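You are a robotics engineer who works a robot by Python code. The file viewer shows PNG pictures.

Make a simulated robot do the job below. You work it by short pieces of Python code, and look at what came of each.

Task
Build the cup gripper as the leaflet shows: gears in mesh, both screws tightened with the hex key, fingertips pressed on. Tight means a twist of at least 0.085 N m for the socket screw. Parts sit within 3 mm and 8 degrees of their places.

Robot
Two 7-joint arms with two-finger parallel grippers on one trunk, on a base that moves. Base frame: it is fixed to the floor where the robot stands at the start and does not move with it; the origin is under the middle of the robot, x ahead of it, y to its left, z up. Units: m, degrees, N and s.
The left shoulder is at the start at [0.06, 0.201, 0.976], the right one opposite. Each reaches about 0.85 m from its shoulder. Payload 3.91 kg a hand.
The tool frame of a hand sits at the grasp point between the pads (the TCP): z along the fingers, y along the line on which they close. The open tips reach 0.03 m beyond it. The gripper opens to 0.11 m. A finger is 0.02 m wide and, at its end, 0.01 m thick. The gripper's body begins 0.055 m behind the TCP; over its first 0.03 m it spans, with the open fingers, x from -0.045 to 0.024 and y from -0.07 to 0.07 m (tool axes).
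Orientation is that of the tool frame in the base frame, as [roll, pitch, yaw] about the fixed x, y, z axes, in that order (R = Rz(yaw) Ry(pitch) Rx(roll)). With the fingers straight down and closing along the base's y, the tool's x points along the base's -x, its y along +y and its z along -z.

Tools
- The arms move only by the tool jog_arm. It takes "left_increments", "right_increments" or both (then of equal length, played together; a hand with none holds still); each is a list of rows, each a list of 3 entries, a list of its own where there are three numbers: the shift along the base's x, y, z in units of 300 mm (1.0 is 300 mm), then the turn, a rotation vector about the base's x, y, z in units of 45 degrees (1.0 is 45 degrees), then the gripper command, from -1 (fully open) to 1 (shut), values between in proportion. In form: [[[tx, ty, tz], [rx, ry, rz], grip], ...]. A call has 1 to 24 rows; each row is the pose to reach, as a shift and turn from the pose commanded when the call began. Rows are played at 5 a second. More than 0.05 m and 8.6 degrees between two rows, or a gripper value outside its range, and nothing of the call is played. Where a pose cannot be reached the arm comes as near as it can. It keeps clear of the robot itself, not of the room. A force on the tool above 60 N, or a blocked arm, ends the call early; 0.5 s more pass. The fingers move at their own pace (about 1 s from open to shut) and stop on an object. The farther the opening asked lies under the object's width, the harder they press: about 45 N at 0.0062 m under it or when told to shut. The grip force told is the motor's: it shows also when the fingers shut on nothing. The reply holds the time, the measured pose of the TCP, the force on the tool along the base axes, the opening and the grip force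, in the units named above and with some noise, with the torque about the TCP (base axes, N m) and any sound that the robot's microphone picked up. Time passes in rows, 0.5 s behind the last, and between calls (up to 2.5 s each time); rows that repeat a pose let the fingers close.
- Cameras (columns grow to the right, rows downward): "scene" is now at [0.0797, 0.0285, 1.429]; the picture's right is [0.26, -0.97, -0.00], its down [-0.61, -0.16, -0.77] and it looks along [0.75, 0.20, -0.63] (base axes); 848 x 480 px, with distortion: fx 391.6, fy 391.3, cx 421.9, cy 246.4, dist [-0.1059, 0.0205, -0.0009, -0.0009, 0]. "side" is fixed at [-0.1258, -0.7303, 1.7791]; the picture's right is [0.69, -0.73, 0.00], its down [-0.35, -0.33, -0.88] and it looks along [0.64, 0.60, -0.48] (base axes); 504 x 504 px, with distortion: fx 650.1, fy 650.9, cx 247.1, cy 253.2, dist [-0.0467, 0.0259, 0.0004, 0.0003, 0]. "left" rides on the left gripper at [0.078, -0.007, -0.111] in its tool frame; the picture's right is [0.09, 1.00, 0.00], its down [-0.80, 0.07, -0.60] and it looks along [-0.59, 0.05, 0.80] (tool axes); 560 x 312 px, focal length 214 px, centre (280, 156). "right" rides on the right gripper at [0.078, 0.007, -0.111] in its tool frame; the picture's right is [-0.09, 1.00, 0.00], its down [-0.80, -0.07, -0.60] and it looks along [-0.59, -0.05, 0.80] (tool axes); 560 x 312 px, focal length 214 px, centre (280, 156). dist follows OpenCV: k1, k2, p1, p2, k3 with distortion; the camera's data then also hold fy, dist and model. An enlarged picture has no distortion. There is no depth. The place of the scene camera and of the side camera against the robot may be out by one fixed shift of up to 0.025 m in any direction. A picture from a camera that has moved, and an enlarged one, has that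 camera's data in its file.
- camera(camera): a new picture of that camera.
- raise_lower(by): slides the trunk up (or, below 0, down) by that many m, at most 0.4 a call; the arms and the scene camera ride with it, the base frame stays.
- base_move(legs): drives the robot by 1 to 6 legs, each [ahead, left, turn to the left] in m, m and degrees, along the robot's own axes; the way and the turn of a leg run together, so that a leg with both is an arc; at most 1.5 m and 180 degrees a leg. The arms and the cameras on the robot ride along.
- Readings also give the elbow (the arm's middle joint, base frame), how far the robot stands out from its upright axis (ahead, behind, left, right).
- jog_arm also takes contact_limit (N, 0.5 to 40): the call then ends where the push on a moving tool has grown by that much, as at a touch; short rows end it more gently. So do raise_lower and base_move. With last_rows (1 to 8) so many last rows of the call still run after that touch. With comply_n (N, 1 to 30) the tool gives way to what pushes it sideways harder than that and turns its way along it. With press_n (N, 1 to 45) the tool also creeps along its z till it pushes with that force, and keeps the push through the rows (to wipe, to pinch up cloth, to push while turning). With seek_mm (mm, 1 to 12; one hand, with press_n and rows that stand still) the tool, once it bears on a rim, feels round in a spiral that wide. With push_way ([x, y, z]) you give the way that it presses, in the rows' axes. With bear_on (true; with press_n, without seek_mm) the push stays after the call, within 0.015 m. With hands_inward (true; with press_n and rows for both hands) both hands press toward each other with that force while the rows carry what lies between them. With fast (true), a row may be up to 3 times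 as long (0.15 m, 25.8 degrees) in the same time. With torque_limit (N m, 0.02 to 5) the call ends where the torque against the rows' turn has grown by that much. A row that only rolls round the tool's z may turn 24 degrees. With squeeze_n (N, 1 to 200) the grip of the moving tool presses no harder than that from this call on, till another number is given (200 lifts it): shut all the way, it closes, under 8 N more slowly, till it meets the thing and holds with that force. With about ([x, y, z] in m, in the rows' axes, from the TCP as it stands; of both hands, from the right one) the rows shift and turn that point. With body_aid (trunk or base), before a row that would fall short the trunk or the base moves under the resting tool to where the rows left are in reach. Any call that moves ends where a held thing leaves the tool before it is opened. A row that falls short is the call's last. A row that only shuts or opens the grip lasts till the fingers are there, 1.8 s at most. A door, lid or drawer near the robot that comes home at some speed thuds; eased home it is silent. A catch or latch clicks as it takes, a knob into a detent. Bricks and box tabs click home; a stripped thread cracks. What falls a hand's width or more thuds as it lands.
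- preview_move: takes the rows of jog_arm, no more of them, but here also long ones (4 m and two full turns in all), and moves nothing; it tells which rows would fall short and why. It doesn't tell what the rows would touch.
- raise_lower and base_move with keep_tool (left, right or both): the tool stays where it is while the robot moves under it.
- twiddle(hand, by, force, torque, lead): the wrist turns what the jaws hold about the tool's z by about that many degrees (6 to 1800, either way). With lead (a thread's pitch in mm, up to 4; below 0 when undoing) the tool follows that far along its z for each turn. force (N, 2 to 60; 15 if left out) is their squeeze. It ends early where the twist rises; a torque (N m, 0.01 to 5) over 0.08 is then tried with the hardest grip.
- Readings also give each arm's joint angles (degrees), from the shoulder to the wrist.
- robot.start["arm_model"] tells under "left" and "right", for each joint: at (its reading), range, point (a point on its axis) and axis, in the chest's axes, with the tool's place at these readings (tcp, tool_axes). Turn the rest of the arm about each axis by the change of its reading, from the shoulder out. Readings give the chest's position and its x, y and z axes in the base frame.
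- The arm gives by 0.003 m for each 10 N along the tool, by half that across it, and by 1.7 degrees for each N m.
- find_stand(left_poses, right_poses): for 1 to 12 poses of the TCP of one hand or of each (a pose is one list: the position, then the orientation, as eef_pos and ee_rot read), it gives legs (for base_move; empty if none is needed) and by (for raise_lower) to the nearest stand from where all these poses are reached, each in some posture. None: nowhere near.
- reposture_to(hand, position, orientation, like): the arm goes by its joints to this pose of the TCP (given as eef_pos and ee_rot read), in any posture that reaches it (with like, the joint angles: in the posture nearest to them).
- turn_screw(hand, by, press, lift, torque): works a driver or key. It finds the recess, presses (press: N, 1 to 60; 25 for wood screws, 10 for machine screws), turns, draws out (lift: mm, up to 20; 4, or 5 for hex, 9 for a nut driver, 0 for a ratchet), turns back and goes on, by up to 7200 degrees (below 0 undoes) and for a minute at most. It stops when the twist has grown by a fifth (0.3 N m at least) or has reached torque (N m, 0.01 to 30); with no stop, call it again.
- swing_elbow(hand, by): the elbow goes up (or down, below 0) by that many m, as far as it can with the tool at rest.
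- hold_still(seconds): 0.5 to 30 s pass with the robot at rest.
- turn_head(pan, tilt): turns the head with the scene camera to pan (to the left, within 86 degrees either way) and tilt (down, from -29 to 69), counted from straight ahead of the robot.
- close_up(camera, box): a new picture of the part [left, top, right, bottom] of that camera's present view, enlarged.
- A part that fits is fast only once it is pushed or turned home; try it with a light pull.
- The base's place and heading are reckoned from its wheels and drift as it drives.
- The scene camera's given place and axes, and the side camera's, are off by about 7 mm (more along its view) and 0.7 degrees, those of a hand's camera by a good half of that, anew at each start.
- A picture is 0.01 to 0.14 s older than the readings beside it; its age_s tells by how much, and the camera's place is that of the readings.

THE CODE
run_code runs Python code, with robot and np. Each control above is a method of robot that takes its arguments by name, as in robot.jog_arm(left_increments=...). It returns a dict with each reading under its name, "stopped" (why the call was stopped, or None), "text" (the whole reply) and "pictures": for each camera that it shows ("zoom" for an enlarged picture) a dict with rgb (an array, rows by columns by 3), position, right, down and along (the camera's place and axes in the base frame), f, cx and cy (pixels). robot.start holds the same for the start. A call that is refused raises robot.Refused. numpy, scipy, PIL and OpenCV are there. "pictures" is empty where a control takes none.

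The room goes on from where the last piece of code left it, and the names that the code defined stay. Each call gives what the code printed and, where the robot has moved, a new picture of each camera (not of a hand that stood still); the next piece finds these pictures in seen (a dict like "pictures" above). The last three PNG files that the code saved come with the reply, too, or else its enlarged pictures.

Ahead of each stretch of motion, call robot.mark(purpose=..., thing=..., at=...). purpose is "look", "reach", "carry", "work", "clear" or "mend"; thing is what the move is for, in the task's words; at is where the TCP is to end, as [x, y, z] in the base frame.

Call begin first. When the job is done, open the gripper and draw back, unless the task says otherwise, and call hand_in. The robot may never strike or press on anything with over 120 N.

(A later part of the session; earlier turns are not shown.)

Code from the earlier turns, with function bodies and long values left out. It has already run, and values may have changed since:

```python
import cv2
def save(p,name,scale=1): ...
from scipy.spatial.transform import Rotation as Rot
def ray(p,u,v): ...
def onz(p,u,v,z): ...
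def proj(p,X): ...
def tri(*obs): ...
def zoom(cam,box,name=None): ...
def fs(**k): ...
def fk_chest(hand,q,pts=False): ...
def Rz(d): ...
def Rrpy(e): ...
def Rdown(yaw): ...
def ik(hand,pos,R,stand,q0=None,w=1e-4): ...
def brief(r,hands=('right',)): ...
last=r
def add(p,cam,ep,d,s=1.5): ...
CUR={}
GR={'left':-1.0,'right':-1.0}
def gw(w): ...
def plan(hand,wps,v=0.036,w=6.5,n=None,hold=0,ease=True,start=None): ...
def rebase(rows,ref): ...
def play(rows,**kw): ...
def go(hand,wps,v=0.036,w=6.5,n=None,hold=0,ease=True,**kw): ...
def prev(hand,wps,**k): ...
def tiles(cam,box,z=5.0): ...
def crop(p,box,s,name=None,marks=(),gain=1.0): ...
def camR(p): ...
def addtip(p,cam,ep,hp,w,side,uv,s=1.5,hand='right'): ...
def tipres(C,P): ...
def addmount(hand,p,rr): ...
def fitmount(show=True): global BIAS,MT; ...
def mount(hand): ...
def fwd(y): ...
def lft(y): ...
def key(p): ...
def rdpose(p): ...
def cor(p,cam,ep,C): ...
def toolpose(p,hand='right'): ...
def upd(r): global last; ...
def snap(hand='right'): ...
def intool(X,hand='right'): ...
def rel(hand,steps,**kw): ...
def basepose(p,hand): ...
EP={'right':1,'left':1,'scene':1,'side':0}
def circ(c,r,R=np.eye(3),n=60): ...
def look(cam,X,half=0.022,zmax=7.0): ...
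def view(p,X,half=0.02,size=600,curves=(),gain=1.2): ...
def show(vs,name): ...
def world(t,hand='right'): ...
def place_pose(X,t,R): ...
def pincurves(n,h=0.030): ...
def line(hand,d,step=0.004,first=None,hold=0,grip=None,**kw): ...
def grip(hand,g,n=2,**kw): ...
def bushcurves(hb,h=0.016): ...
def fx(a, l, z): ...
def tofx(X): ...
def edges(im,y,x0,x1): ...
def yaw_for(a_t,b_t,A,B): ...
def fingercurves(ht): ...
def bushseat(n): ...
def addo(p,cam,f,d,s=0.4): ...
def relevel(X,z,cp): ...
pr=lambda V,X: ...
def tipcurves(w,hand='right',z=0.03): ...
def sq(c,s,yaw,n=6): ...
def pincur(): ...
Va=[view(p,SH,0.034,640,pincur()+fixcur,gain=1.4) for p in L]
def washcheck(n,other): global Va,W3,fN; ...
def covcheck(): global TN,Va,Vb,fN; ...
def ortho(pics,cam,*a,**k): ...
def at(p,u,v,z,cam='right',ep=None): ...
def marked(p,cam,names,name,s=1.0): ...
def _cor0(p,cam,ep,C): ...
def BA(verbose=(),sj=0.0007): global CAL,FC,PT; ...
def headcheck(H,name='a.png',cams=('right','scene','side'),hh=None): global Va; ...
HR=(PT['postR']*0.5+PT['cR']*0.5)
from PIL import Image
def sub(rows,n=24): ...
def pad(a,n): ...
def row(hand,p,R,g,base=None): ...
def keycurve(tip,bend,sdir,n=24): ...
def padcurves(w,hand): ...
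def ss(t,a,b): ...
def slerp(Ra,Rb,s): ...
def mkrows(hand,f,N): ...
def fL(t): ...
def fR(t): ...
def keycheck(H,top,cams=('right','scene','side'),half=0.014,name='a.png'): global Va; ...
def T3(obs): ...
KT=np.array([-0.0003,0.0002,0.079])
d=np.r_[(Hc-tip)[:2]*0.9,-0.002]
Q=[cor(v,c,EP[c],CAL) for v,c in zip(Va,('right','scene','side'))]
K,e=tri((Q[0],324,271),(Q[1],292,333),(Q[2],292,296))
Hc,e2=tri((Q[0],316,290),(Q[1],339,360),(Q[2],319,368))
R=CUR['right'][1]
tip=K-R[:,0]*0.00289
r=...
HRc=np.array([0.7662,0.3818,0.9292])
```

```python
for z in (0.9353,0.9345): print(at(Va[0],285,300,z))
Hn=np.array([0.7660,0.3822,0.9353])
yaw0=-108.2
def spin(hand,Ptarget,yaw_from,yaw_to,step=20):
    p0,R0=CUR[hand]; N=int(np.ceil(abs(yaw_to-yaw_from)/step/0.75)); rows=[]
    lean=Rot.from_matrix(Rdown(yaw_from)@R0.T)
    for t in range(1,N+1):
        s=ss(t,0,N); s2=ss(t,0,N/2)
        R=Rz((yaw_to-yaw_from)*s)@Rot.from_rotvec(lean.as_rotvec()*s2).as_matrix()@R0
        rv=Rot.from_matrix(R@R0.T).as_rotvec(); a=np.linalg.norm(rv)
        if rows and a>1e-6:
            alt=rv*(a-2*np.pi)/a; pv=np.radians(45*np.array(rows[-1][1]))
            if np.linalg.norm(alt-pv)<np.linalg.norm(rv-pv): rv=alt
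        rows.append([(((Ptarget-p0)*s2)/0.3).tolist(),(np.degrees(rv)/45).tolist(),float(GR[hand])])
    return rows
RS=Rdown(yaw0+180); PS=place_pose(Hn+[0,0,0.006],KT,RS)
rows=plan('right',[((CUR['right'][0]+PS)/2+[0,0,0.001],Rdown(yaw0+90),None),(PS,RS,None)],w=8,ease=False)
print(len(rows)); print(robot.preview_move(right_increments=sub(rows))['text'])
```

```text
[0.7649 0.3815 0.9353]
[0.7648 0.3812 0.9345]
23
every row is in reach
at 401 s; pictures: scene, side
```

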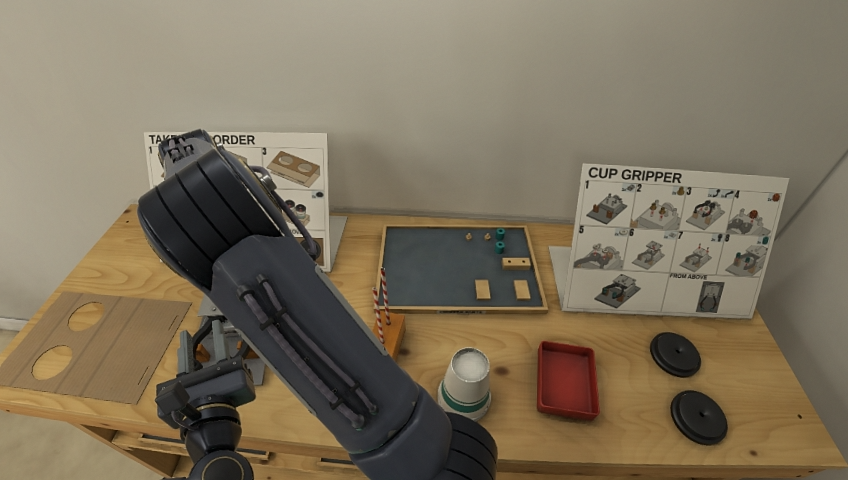

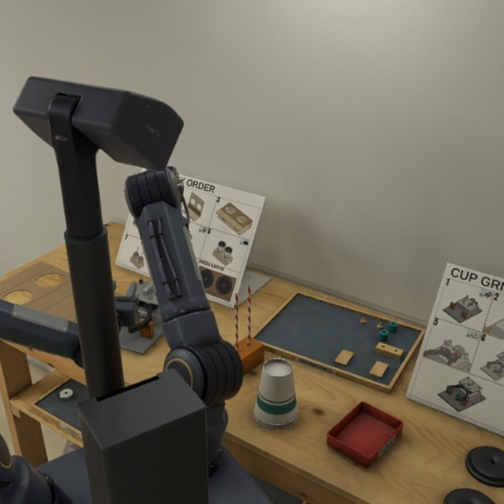

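```python
robot.mark(purpose='work',thing='right socket screw',at=PS.tolist())
r=play({'right':rows+[rows[-1]]}); brief(r)
pR=snap('right'); keycheck(Hn,0.9353)
```

```text
>> right joints allow a turn about the tool's z of: [210.0, -180.0]
t=405.9 stopped=None
 right pos [0.7667 0.3829 1.0189] rot [179.8, -0.6, -107.9] F [0.0, 0.2, -1.0] M [0.01, 0.03, 0.0] w 0.0045 gf 45.2
   q [6.0, 37.9, -11.4, 64.9, -12.8, 73.4, -7.8]
tool [0.7674 0.3819 1.0187] [ 179.84   -0.61 -108.  ] off mm [ 0.7 -1.  -0.2]
tip - head [ 0.9 -0.7  4.4]
at 406 s; pictures: scene, right, side, a.png
```

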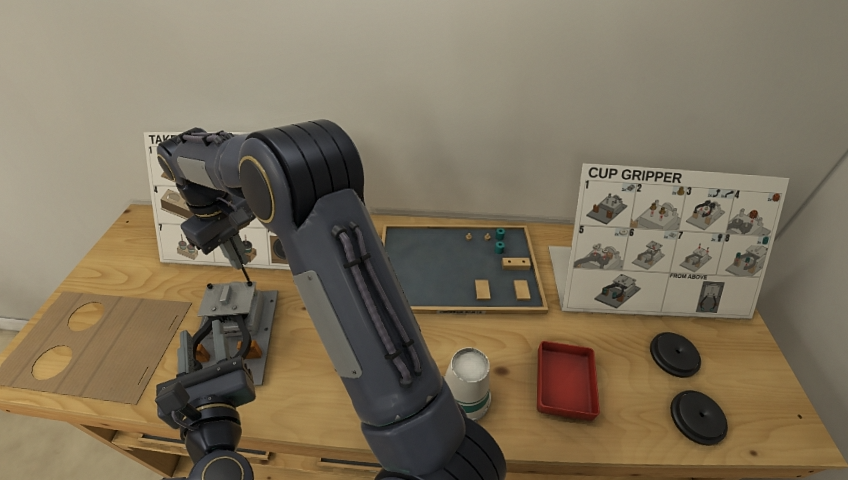

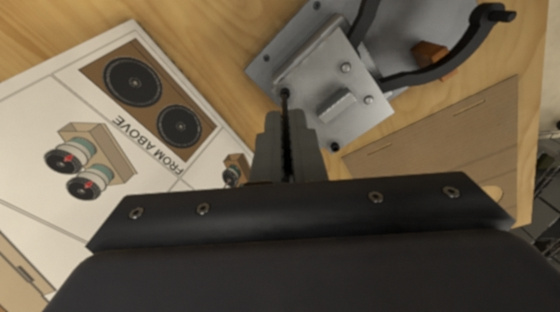

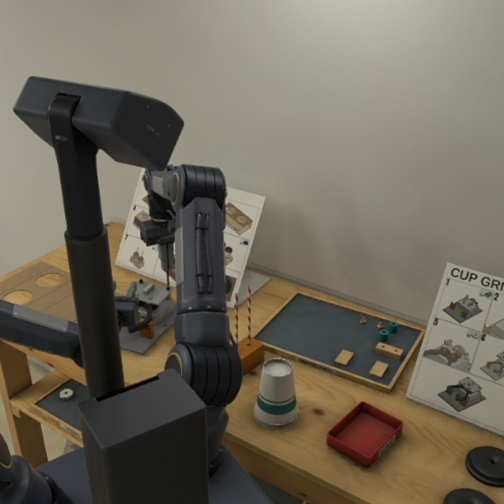

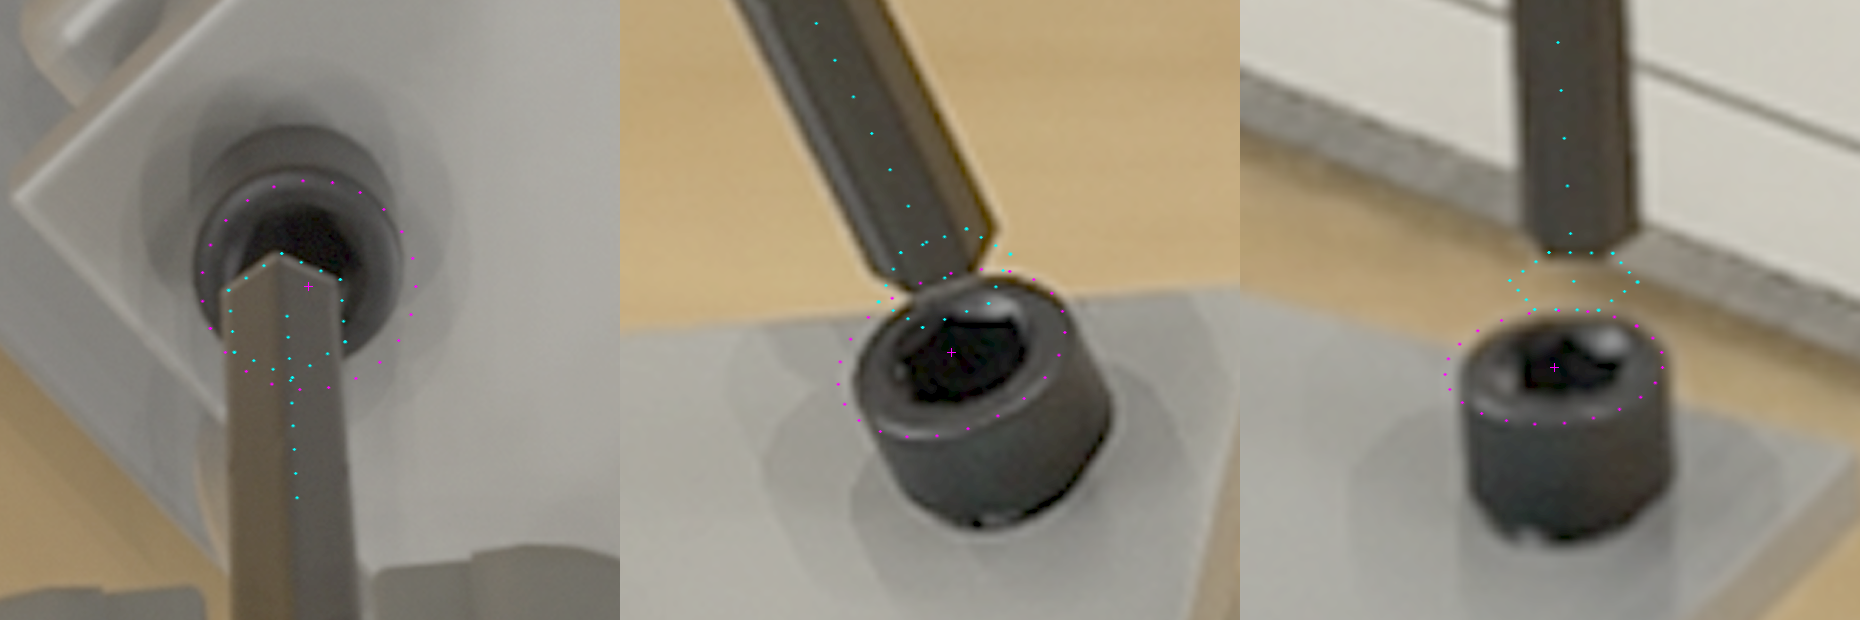

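```python
def tsrep(r):
    print('stopped',r['stopped']); print('\n'.join(l for l in r['text'].split('\n') if not l.startswith(('left_','trunk','robot x','stands','chest','head pan'))))
r=upd(robot.turn_screw(hand='right',by=1800,press=10,lift=5,torque=0.15)); tsrep(r)
pR=snap('right'); keycheck(Hn,0.934)
```

```text
stopped the twist has grown
t: 452.6
right_eef_pos: [0.7659, 0.3811, 1.0081]
right_ee_rot: [179.9, 0.7, -136.8]
right_wrist_force: [-0.8, -1.1, 0.8]
right_moment: [-0.06, 0.11, 0.01]
right_grip_width: 0.0045
right_gripper_force: 44.6
right_joint angles: [2.1, 38.2, -18.5, 67.8, -8.7, 69.1, 18.9]
right_elbow: [0.6232, 0.1174, 1.3205]
stops so far: 1
turned: 345.0
stopped: the twist has grown
tool [0.7657 0.3806 1.0081] [ 179.96    0.81 -136.89] off mm [-0.2 -0.5  0. ]
tip - head [ 0.6 -0.5 -4.9]
at 453 s; pictures: scene, right, side, a.png
```

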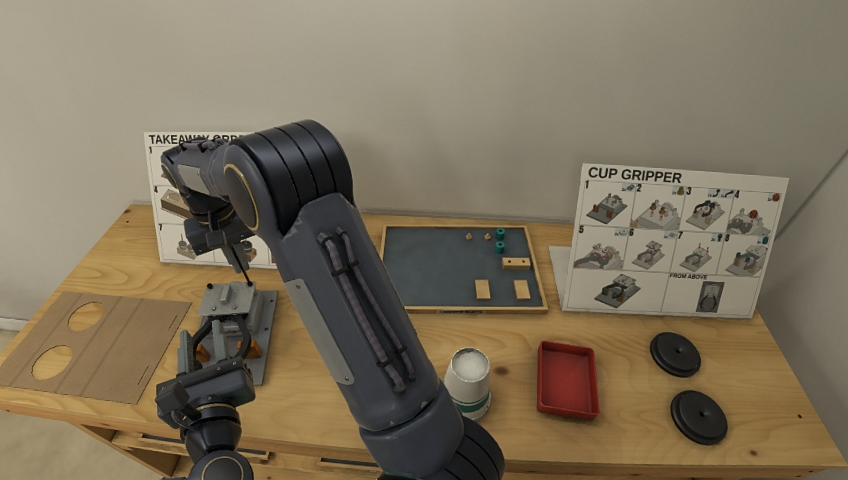

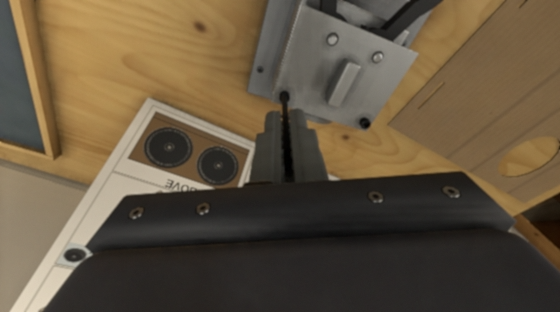

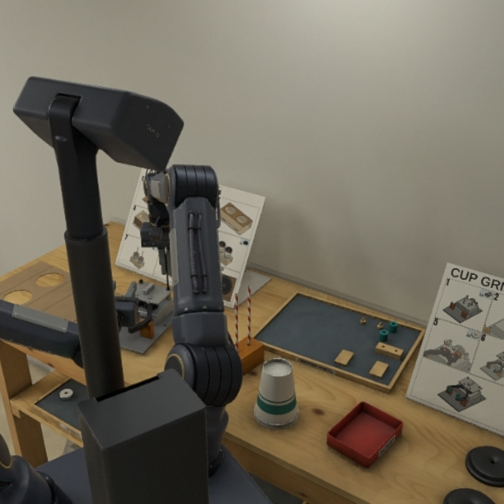

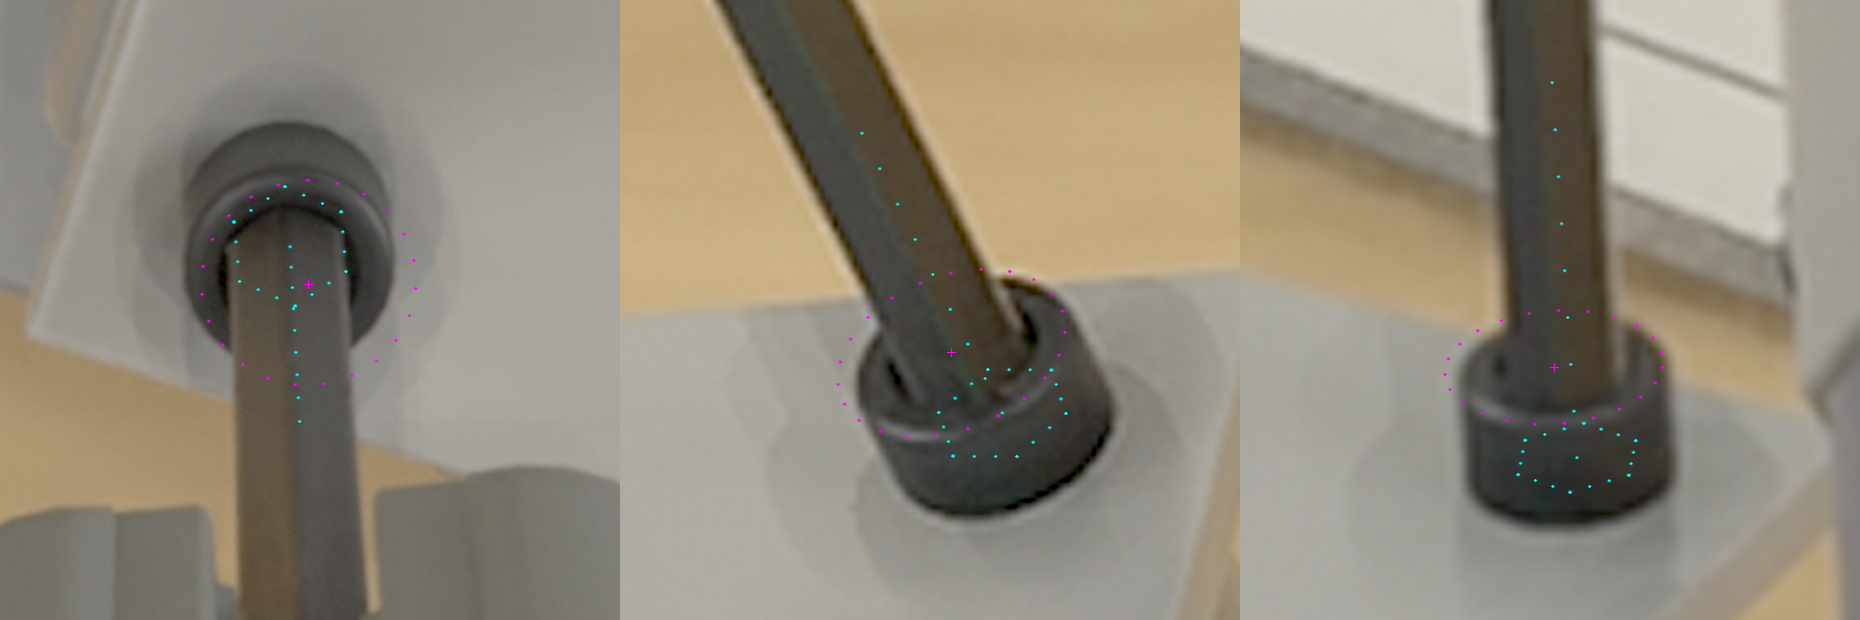

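```python
def proof(limit=0.12,n=20,step=1.0):
    z=CUR['right'][1][:,2]; y0=last['right_ee_rot'][2]
    rows=[[[0,0,0],(z*step*(i+1)/45).tolist(),1.0] for i in range(n)]
    r=play({'right':rows},torque_limit=limit); brief(r); print('turned',y0-r['right_ee_rot'][2]); return r
r=proof()
```

```text
>> right joints allow a turn about the tool's z of: [180.0, -210.0] | stopped in row 7 (right hand): the torque grew by the amount asked; the commanded pose is now the measured one
t=454.5 stopped=stopped in row 7 (right hand): the torque grew by the amount asked; the commanded pose is now the measured one
 right pos [0.7662 0.3816 1.0081] rot [-179.9, 0.4, -142.4] F [-1.7, -1.3, -0.2] M [-0.12, 0.06, 0.04] w 0.0045 gf 45.1
   q [1.5, 38.7, -19.7, 67.2, -7.8, 69.7, 23.9]
turned 5.599999999999994
at 454 s; pictures: scene, right, side
```

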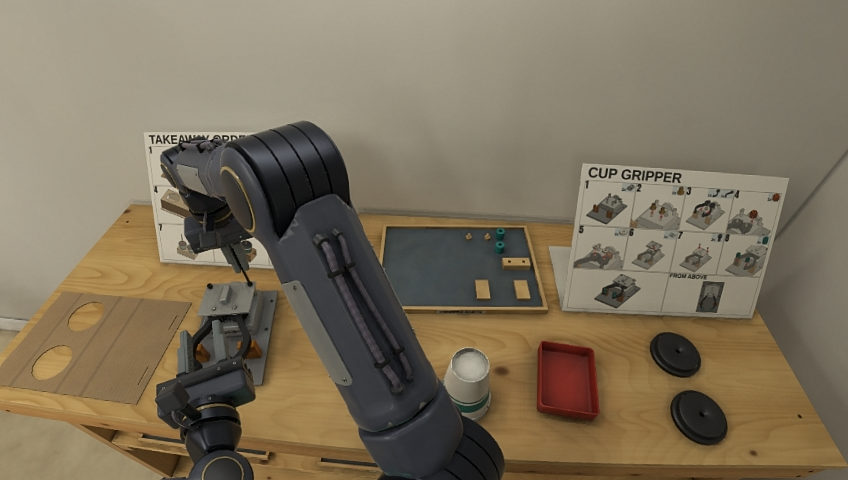

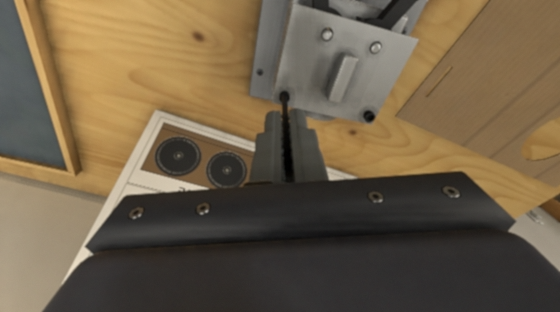

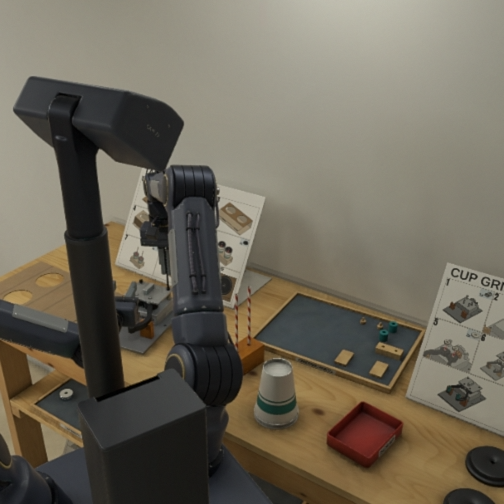

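```python
pR=snap('right')
Hl=np.array([0.7397,0.4572,0.9365])
rowi=[];rowj=[]
for H,z0,lst in((Hl,0.9365,rowi),(Hn,0.934,rowj)):
  for cam in ('right','scene','side'):
    z=look(cam,np.r_[H[:2],z0],0.012)
    im,f=ortho([z],cam,H[:2],z0,(0.02,0.02),25000,yaw=0,gain=2.6)
    im=np.ascontiguousarray(im); cv2.drawMarker(im,(250,250),(255,0,255),cv2.MARKER_CROSS,11,1); cv2.circle(im,(250,250),118,(255,0,255),1)
    lst.append(im)
Image.fromarray(np.vstack([np.hstack(rowi),np.hstack(rowj)])).save('a.png')
```

```text
tool [0.7658 0.3814 1.0079] [ 179.99    0.41 -142.37] off mm [-0.4 -0.2 -0.2]
at 454 s; pictures: a.png
```

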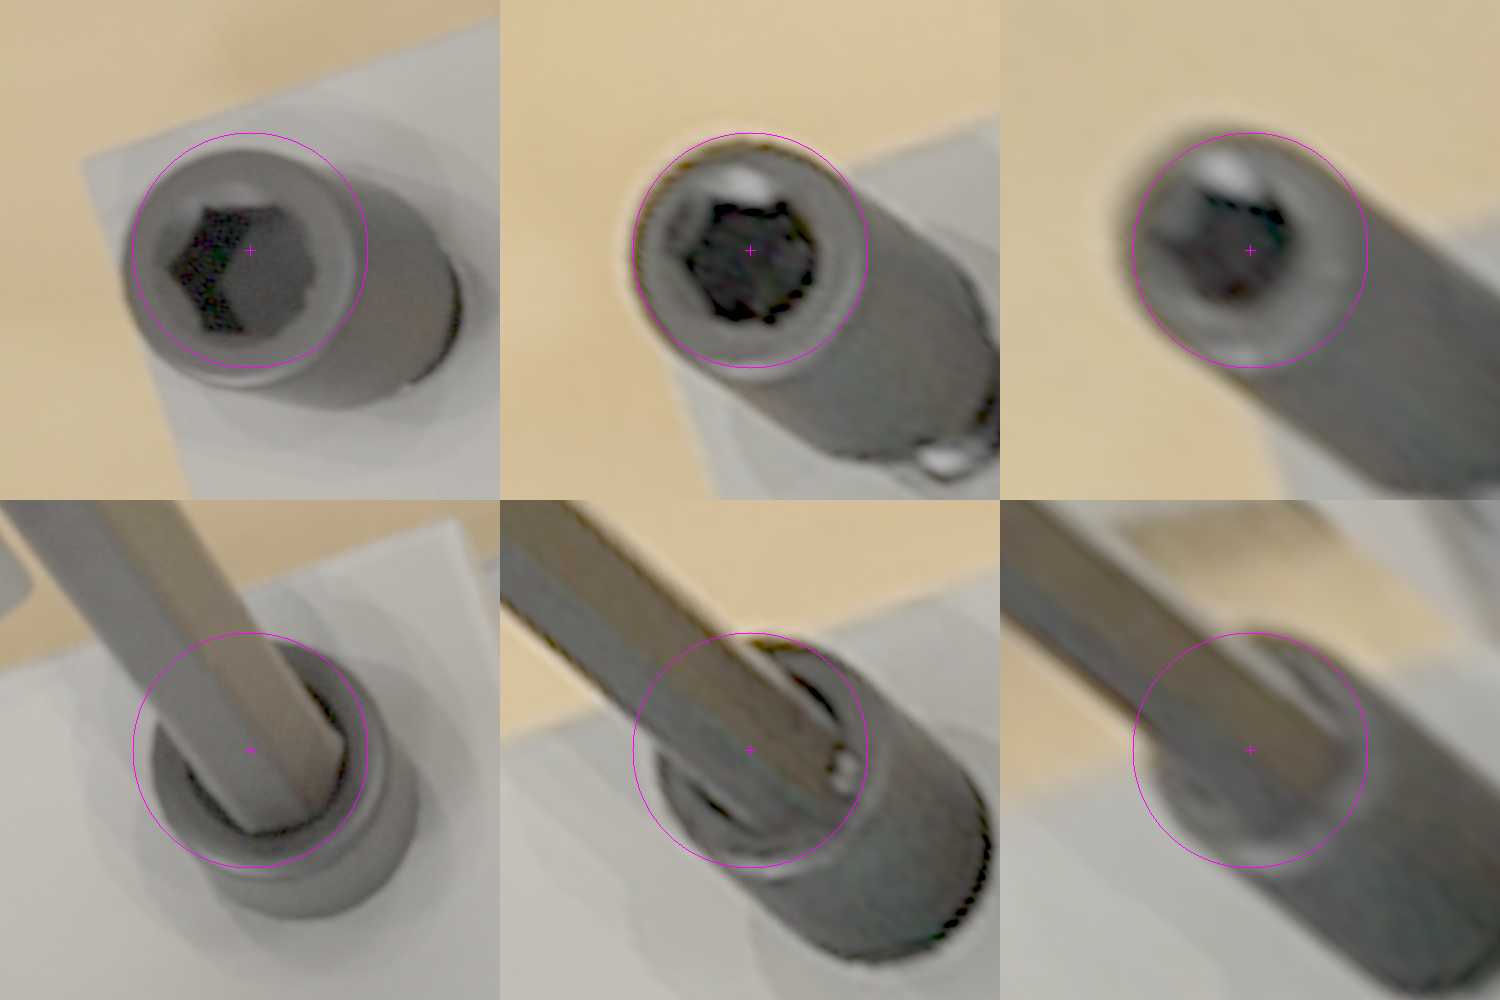

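```python
Hl=np.array([0.7394,0.4574,0.9365]); p0=CUR['right'][0]
RS=Rdown(150); PS=place_pose(Hl+[0,0,0.0065],KT,RS)
robot.mark(purpose='carry',thing='hex key',at=PS.tolist())
y0=37.6
def fR(t):
    s=ss(t,4,21); xy=p0[:2]+(PS[:2]-p0[:2])*ss(t,5,20)
    ztop=0.958+0.079
    z=p0[2]+(ztop-p0[2])*ss(t,0,8)+(PS[2]-ztop)*ss(t,16,23)
    return np.r_[xy,z],slerp(CUR['right'][1],RS,ss(t,4,22)),1.0
rR=mkrows('right',fR,24)
print(robot.preview_move(right_increments=rR)['text'])
r=play({'right':rR}); brief(r)
pR=snap('right'); keycheck(Hl,0.9365)
```

```text
right max step 0.0071 8.32
every row is in reach
  >> right joints allow a turn about the tool's z of: [270.0, -100.0]
t=459.6 stopped=None
 right pos [0.7403 0.4572 1.0213] rot [-179.9, 0.6, -29.8] F [0.2, -0.8, 0.1] M [0.01, 0.02, -0.01] w 0.0045 gf 44.6
   q [7.8, 49.2, 2.4, 46.8, -21.4, 81.9, -78.1]
tool [0.7401 0.4581 1.0213] [-179.77    0.63  -29.88] off mm [-0.2  0.9  0. ]
tip - head [-0.3  1.4  5.8]
at 460 s; pictures: scene, right, side, a.png
```

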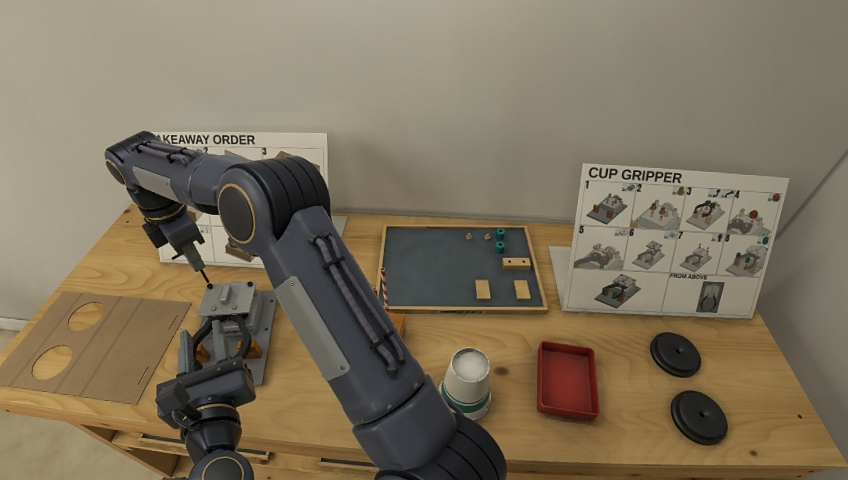

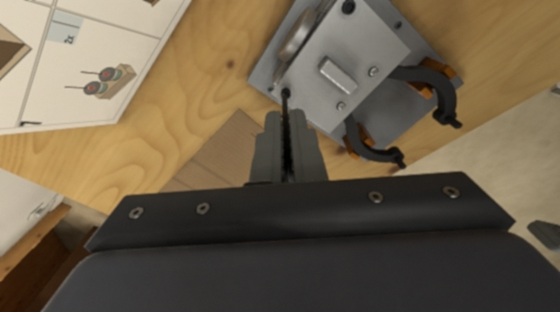

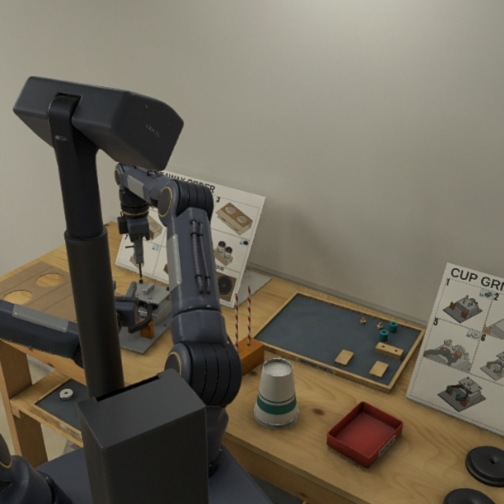

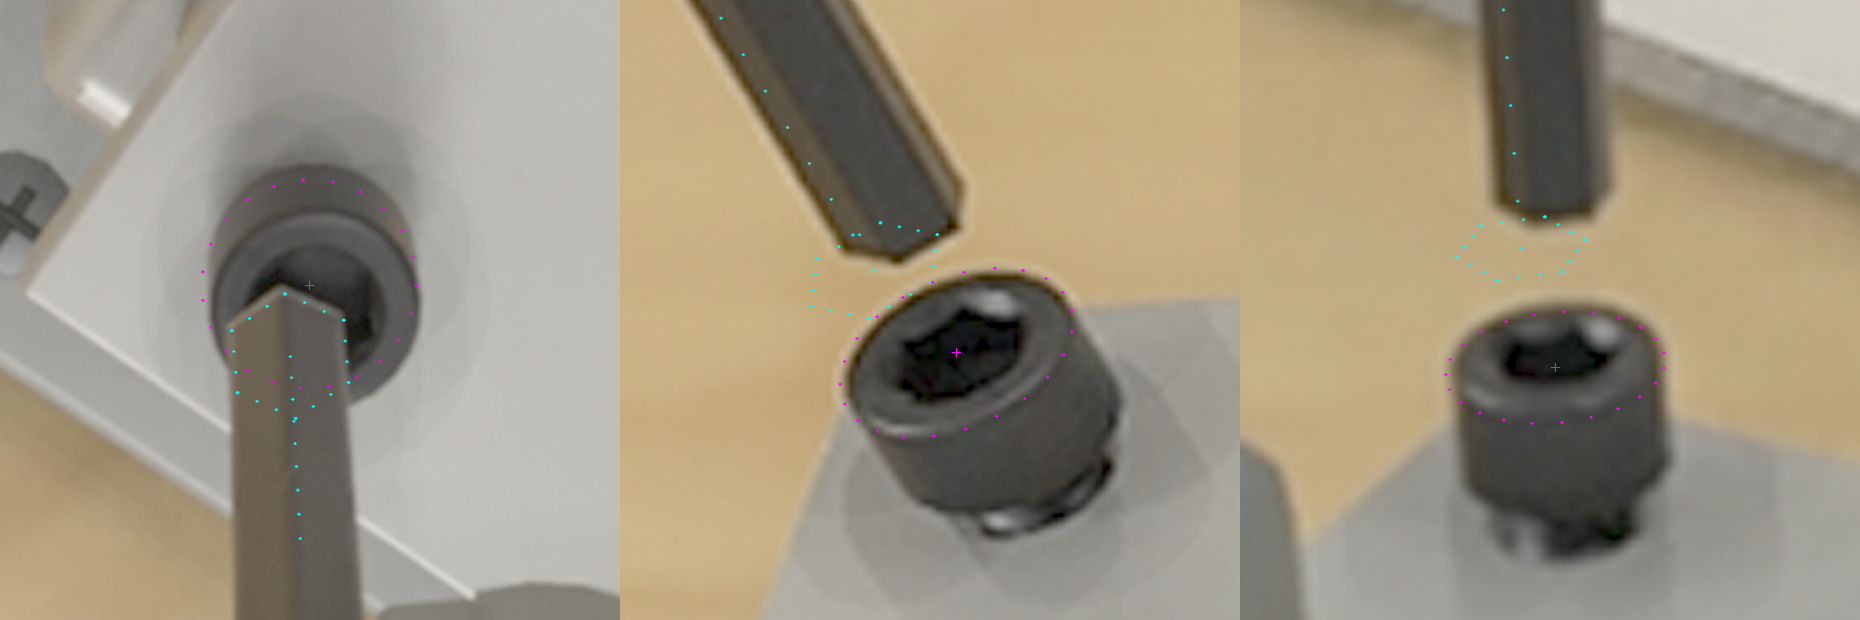

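```python
Q=[cor(v,c,EP[c],CAL) for v,c in zip(Va,('right','scene','side'))]
tip,e=tri((Q[0],287,349),(Q[1],277,214),(Q[2],314,190))
Hc,e2=tri((Q[0],316,312),(Q[1],341,353),(Q[2],320,358))
print('tip-head mm',(tip-Hc)*1000,e,e2,Hc)
robot.mark(purpose='work',thing='left socket screw',at=(CUR['right'][0]+[0,0,-0.012]).tolist())
if np.linalg.norm((tip-Hc)[:2])>0.0012:
    r=rel('right',[(np.r_[(Hc-tip)[:2]*0.85,-0.001],None,None)])
    pR=snap('right'); keycheck(Hl,0.9365)
```

```text
tip-head mm [1.5774 0.8217 7.6989] [0.0003, 0.0004, 0.0001] [0.0008, 0.0004, 0.0004] [0.7389 0.457  0.9373]
  >> right joints allow a turn about the tool's z of: [270.0, -100.0]
t=460.1 stopped=None
 right pos [0.7383 0.4566 1.0204] rot [-179.9, 0.6, -29.8] F [0.7, -0.3, 0.0] M [0.0, 0.03, 0.0] w 0.0045 gf 45.0
   q [7.7, 48.9, 2.3, 47.6, -21.4, 81.5, -77.9]
tool [0.7385 0.4564 1.0202] [-179.92    0.57  -29.88] off mm [ 0.2 -0.2 -0.2]
tip - head [-1.8 -0.5  4.7]
at 460 s; pictures: scene, side, a.png
```

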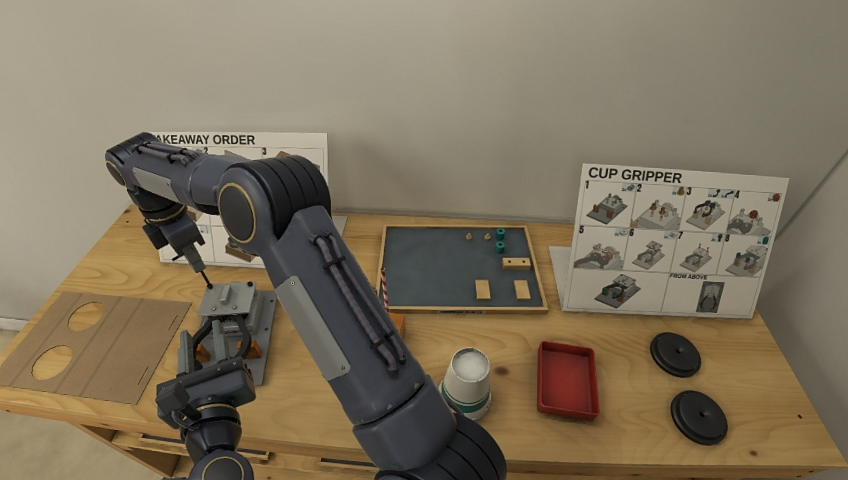

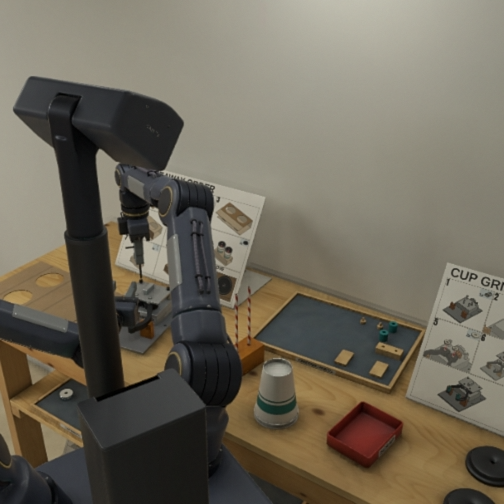

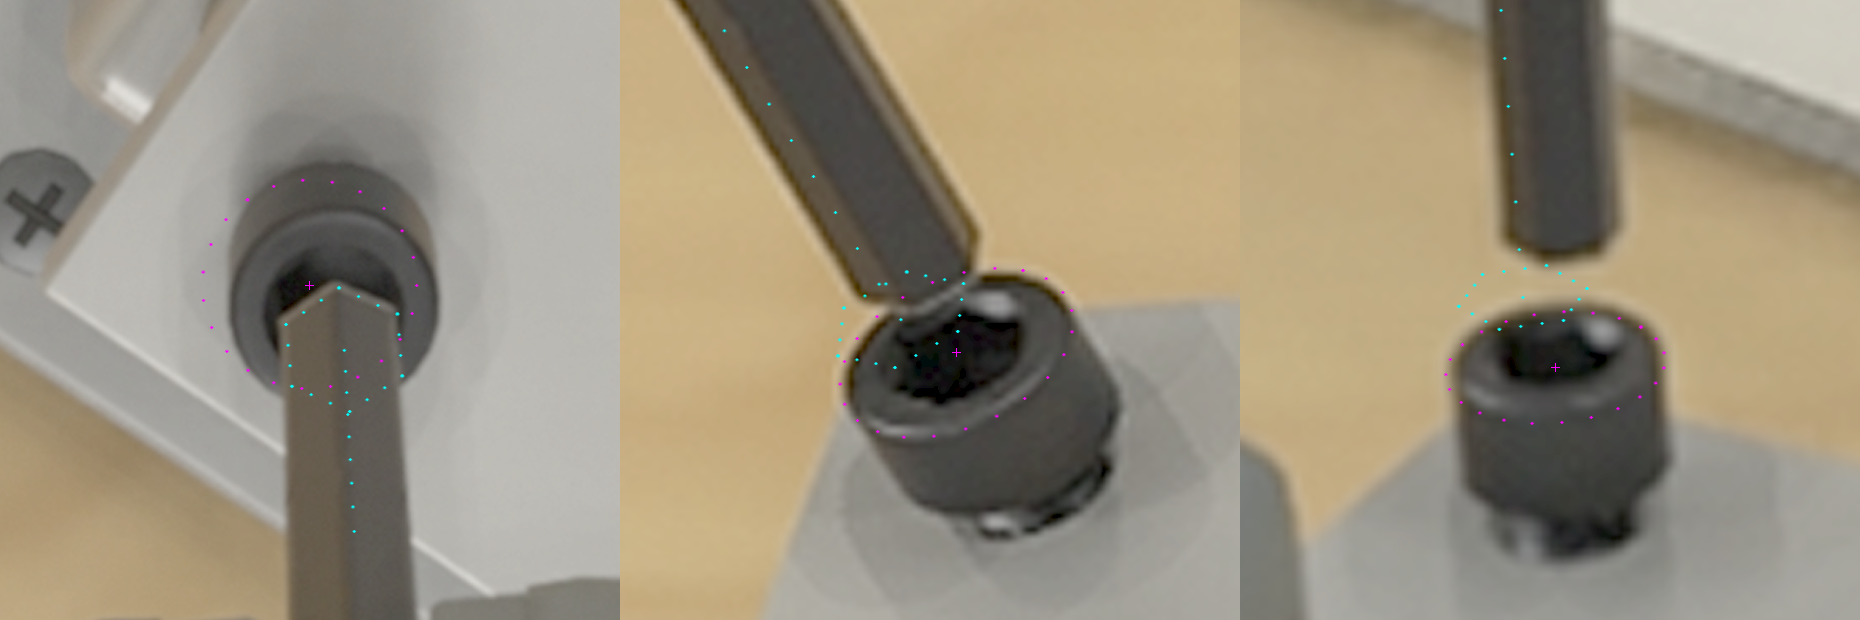

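```python
r=upd(robot.turn_screw(hand='right',by=1800,press=10,lift=5,torque=0.15)); tsrep(r)
pR=snap('right'); keycheck(Hl,0.9355)
```

```text
stopped None
t: 522.9
right_eef_pos: [0.739, 0.4565, 1.0178]
right_ee_rot: [-179.6, 0.9, 88.0]
right_wrist_force: [-0.3, -0.6, -0.5]
right_moment: [0.01, 0.0, -0.01]
right_grip_width: 0.0045
right_gripper_force: 45.2
right_joint angles: [-8.7, 54.4, -41.6, 46.5, 13.5, 81.7, 149.5]
right_elbow: [0.5723, 0.1961, 1.2704]
stops so far: 1
turned: 411.0
tool [0.738  0.456  1.0183] [-179.66    0.89   88.07] off mm [-1.  -0.5  0.5]
tip - head [-1.8 -2.9  3.9]
at 523 s; pictures: scene, right, side, a.png
```

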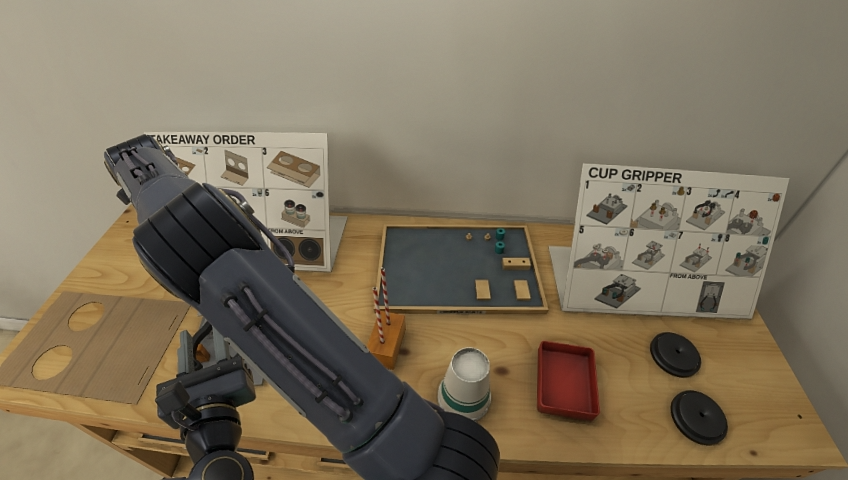

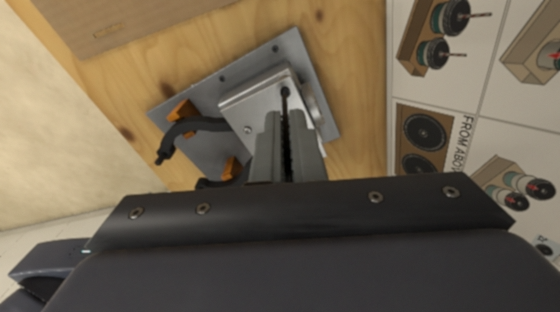

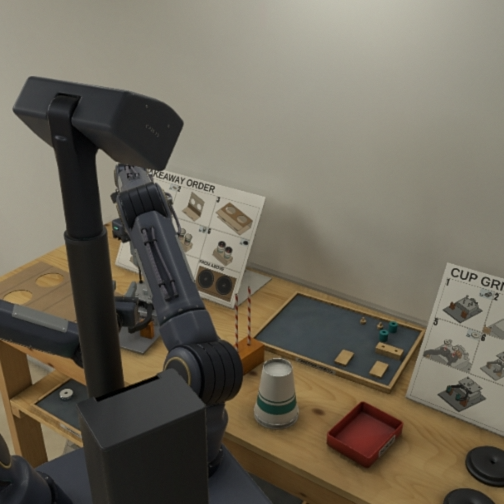

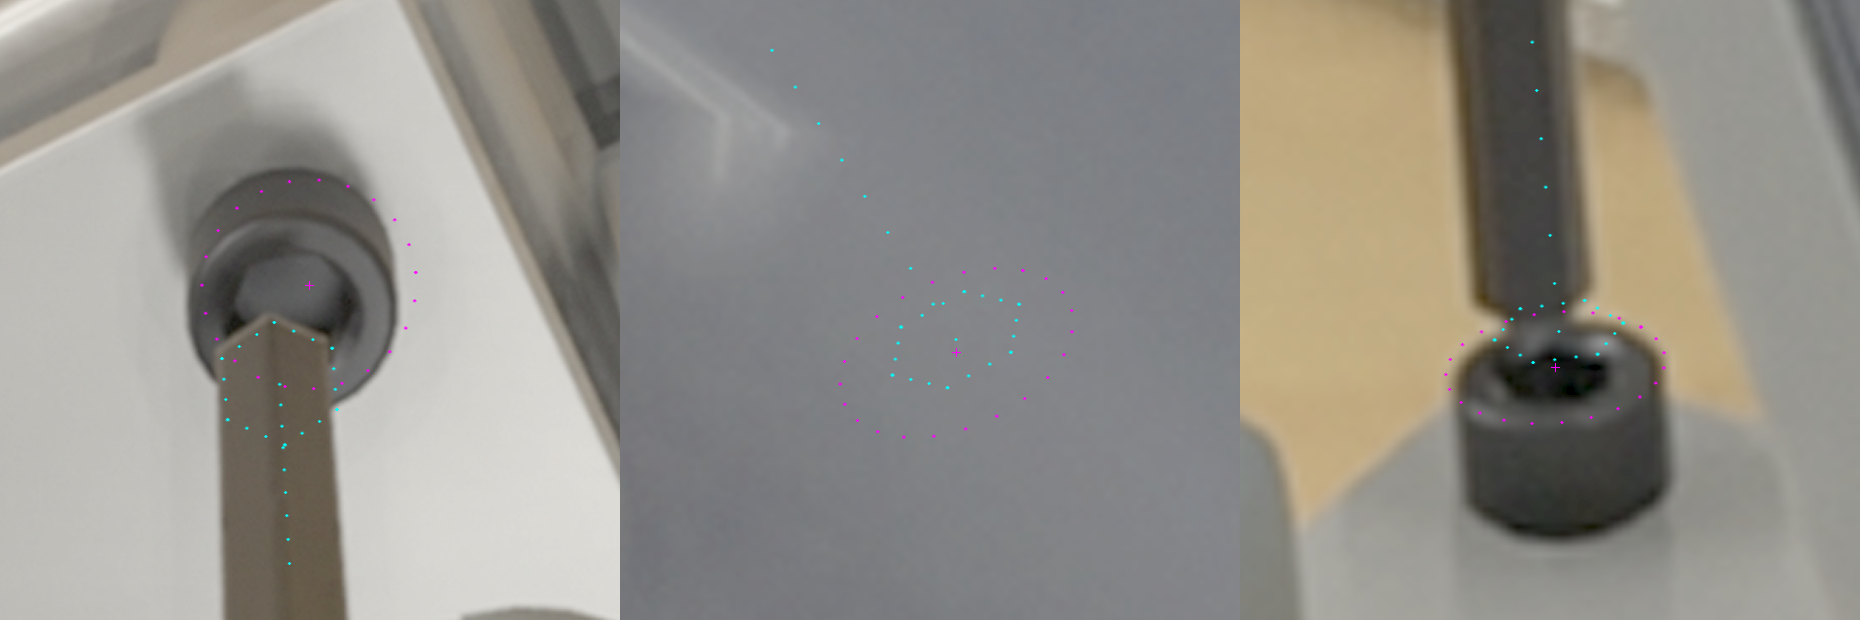

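```python
yaw0=-92.0; Hm=np.array([0.7387,0.4568,0.9345])
RS=Rdown(yaw0+180); PS=place_pose(Hm+[0,0,0.0055],KT,RS)
rows=plan('right',[((CUR['right'][0]+PS)/2+[0,0,0.0015],Rdown(yaw0+90),None),(PS,RS,None)],w=8,ease=False)
robot.mark(purpose='work',thing='left socket screw',at=PS.tolist())
r=play({'right':rows+[rows[-1]]}); brief(r)
pR=snap('right'); keycheck(Hm,0.9345)
```

```text
>> right joints allow a turn about the tool's z of: [210.0, -160.0]
t=528.0 stopped=None
 right pos [0.7387 0.4572 1.0185] rot [179.9, -0.2, -91.9] F [-0.6, 0.9, -0.7] M [0.03, 0.02, 0.01] w 0.0045 gf 45.0
   q [3.0, 49.5, -9.2, 47.4, -13.0, 80.6, -19.3]
tool [0.7393 0.456  1.0187] [179.94  -0.22 -91.98] off mm [ 0.6 -1.2  0.2]
tip - head [ 0.3 -0.8  5.2]
at 528 s; pictures: scene, right, side, a.png
```

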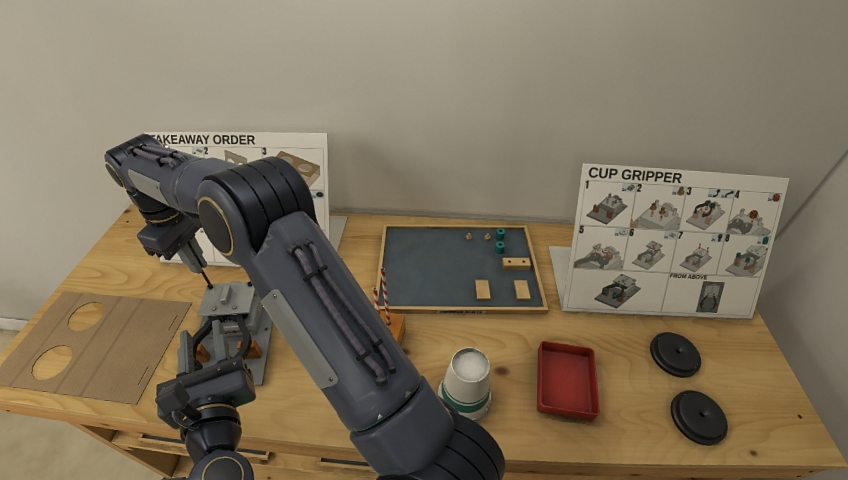

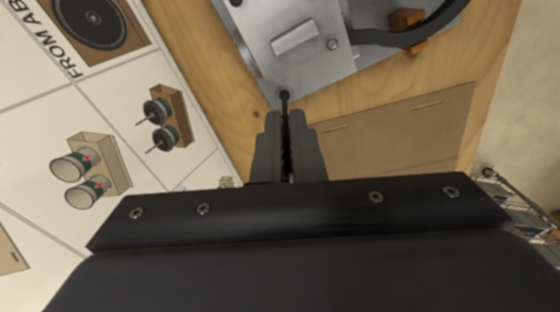

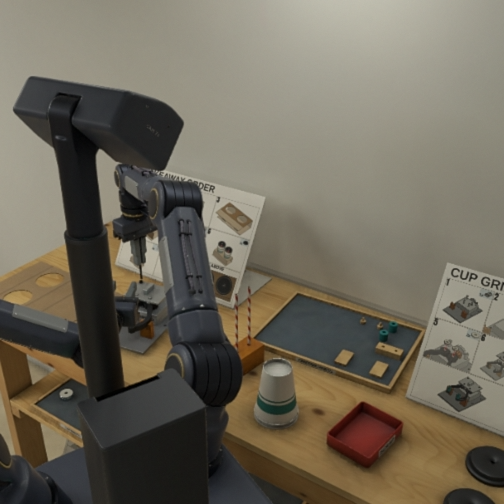

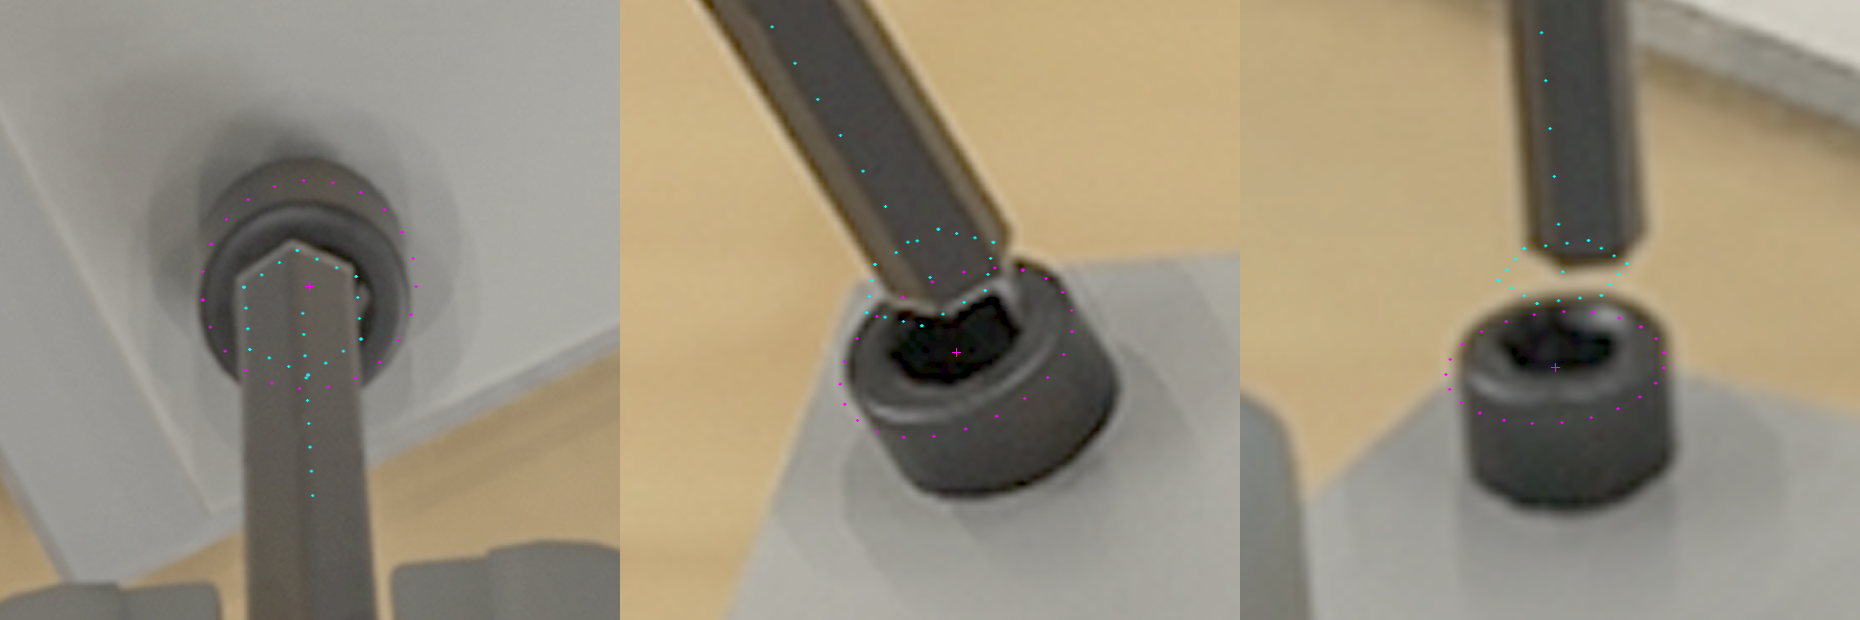

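```python
Q=[cor(v,c,EP[c],CAL) for v,c in zip(Va,('right','scene','side'))]
tip,e=tri((Q[0],299,304),(Q[1],322,263),(Q[2],347,234))
Hc,e2=tri((Q[0],305,302),(Q[1],338,337),(Q[2],324,346))
print('tip-head mm',(tip-Hc)*1000,e,e2,Hc)
if np.linalg.norm((tip-Hc)[:2])>0.0012:
    r=rel('right',[(np.r_[(Hc-tip)[:2]*0.75,0],None,None)])
r=upd(robot.turn_screw(hand='right',by=1800,press=10,lift=5,torque=0.15)); tsrep(r)
pR=snap('right'); keycheck(Hm,0.9345)
```

```text
tip-head mm [-0.0593 -2.3746  6.6103] [0.0002, 0.0005, 0.0004] [0.0004, 0.0003, 0.0002] [0.7391 0.4569 0.9353]
  >> right joints allow a turn about the tool's z of: [210.0, -160.0]
t=528.5 stopped=None
 right pos [0.7386 0.4578 1.0177] rot [179.9, -0.3, -92.0] F [-1.9, -0.5, 0.3] M [0.0, 0.02, -0.04] w 0.0045 gf 44.6
   q [3.0, 49.9, -9.2, 46.6, -13.0, 81.0, -19.2]
stopped the twist has grown
t: 573.1
right_eef_pos: [0.7387, 0.4572, 1.0081]
right_ee_rot: [-179.9, 1.2, -17.0]
right_wrist_force: [-0.9, -0.7, 1.3]
right_moment: [-0.07, 0.01, 0.01]
right_grip_width: 0.0045
right_gripper_force: 45.0
right_joint angles: [9.2, 49.6, 4.4, 48.4, -22.4, 80.2, -90.1]
right_elbow: [0.6508, 0.1573, 1.2657]
stops so far: 1
turned: 273.0
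stopped: the twist has grown
tool [0.7387 0.4574 1.0086] [-179.71    1.19  -17.25] off mm [0.  0.2 0.5]
tip - head [-1.8  1.4 -4.9]
at 573 s; pictures: scene, right, side, a.png
```

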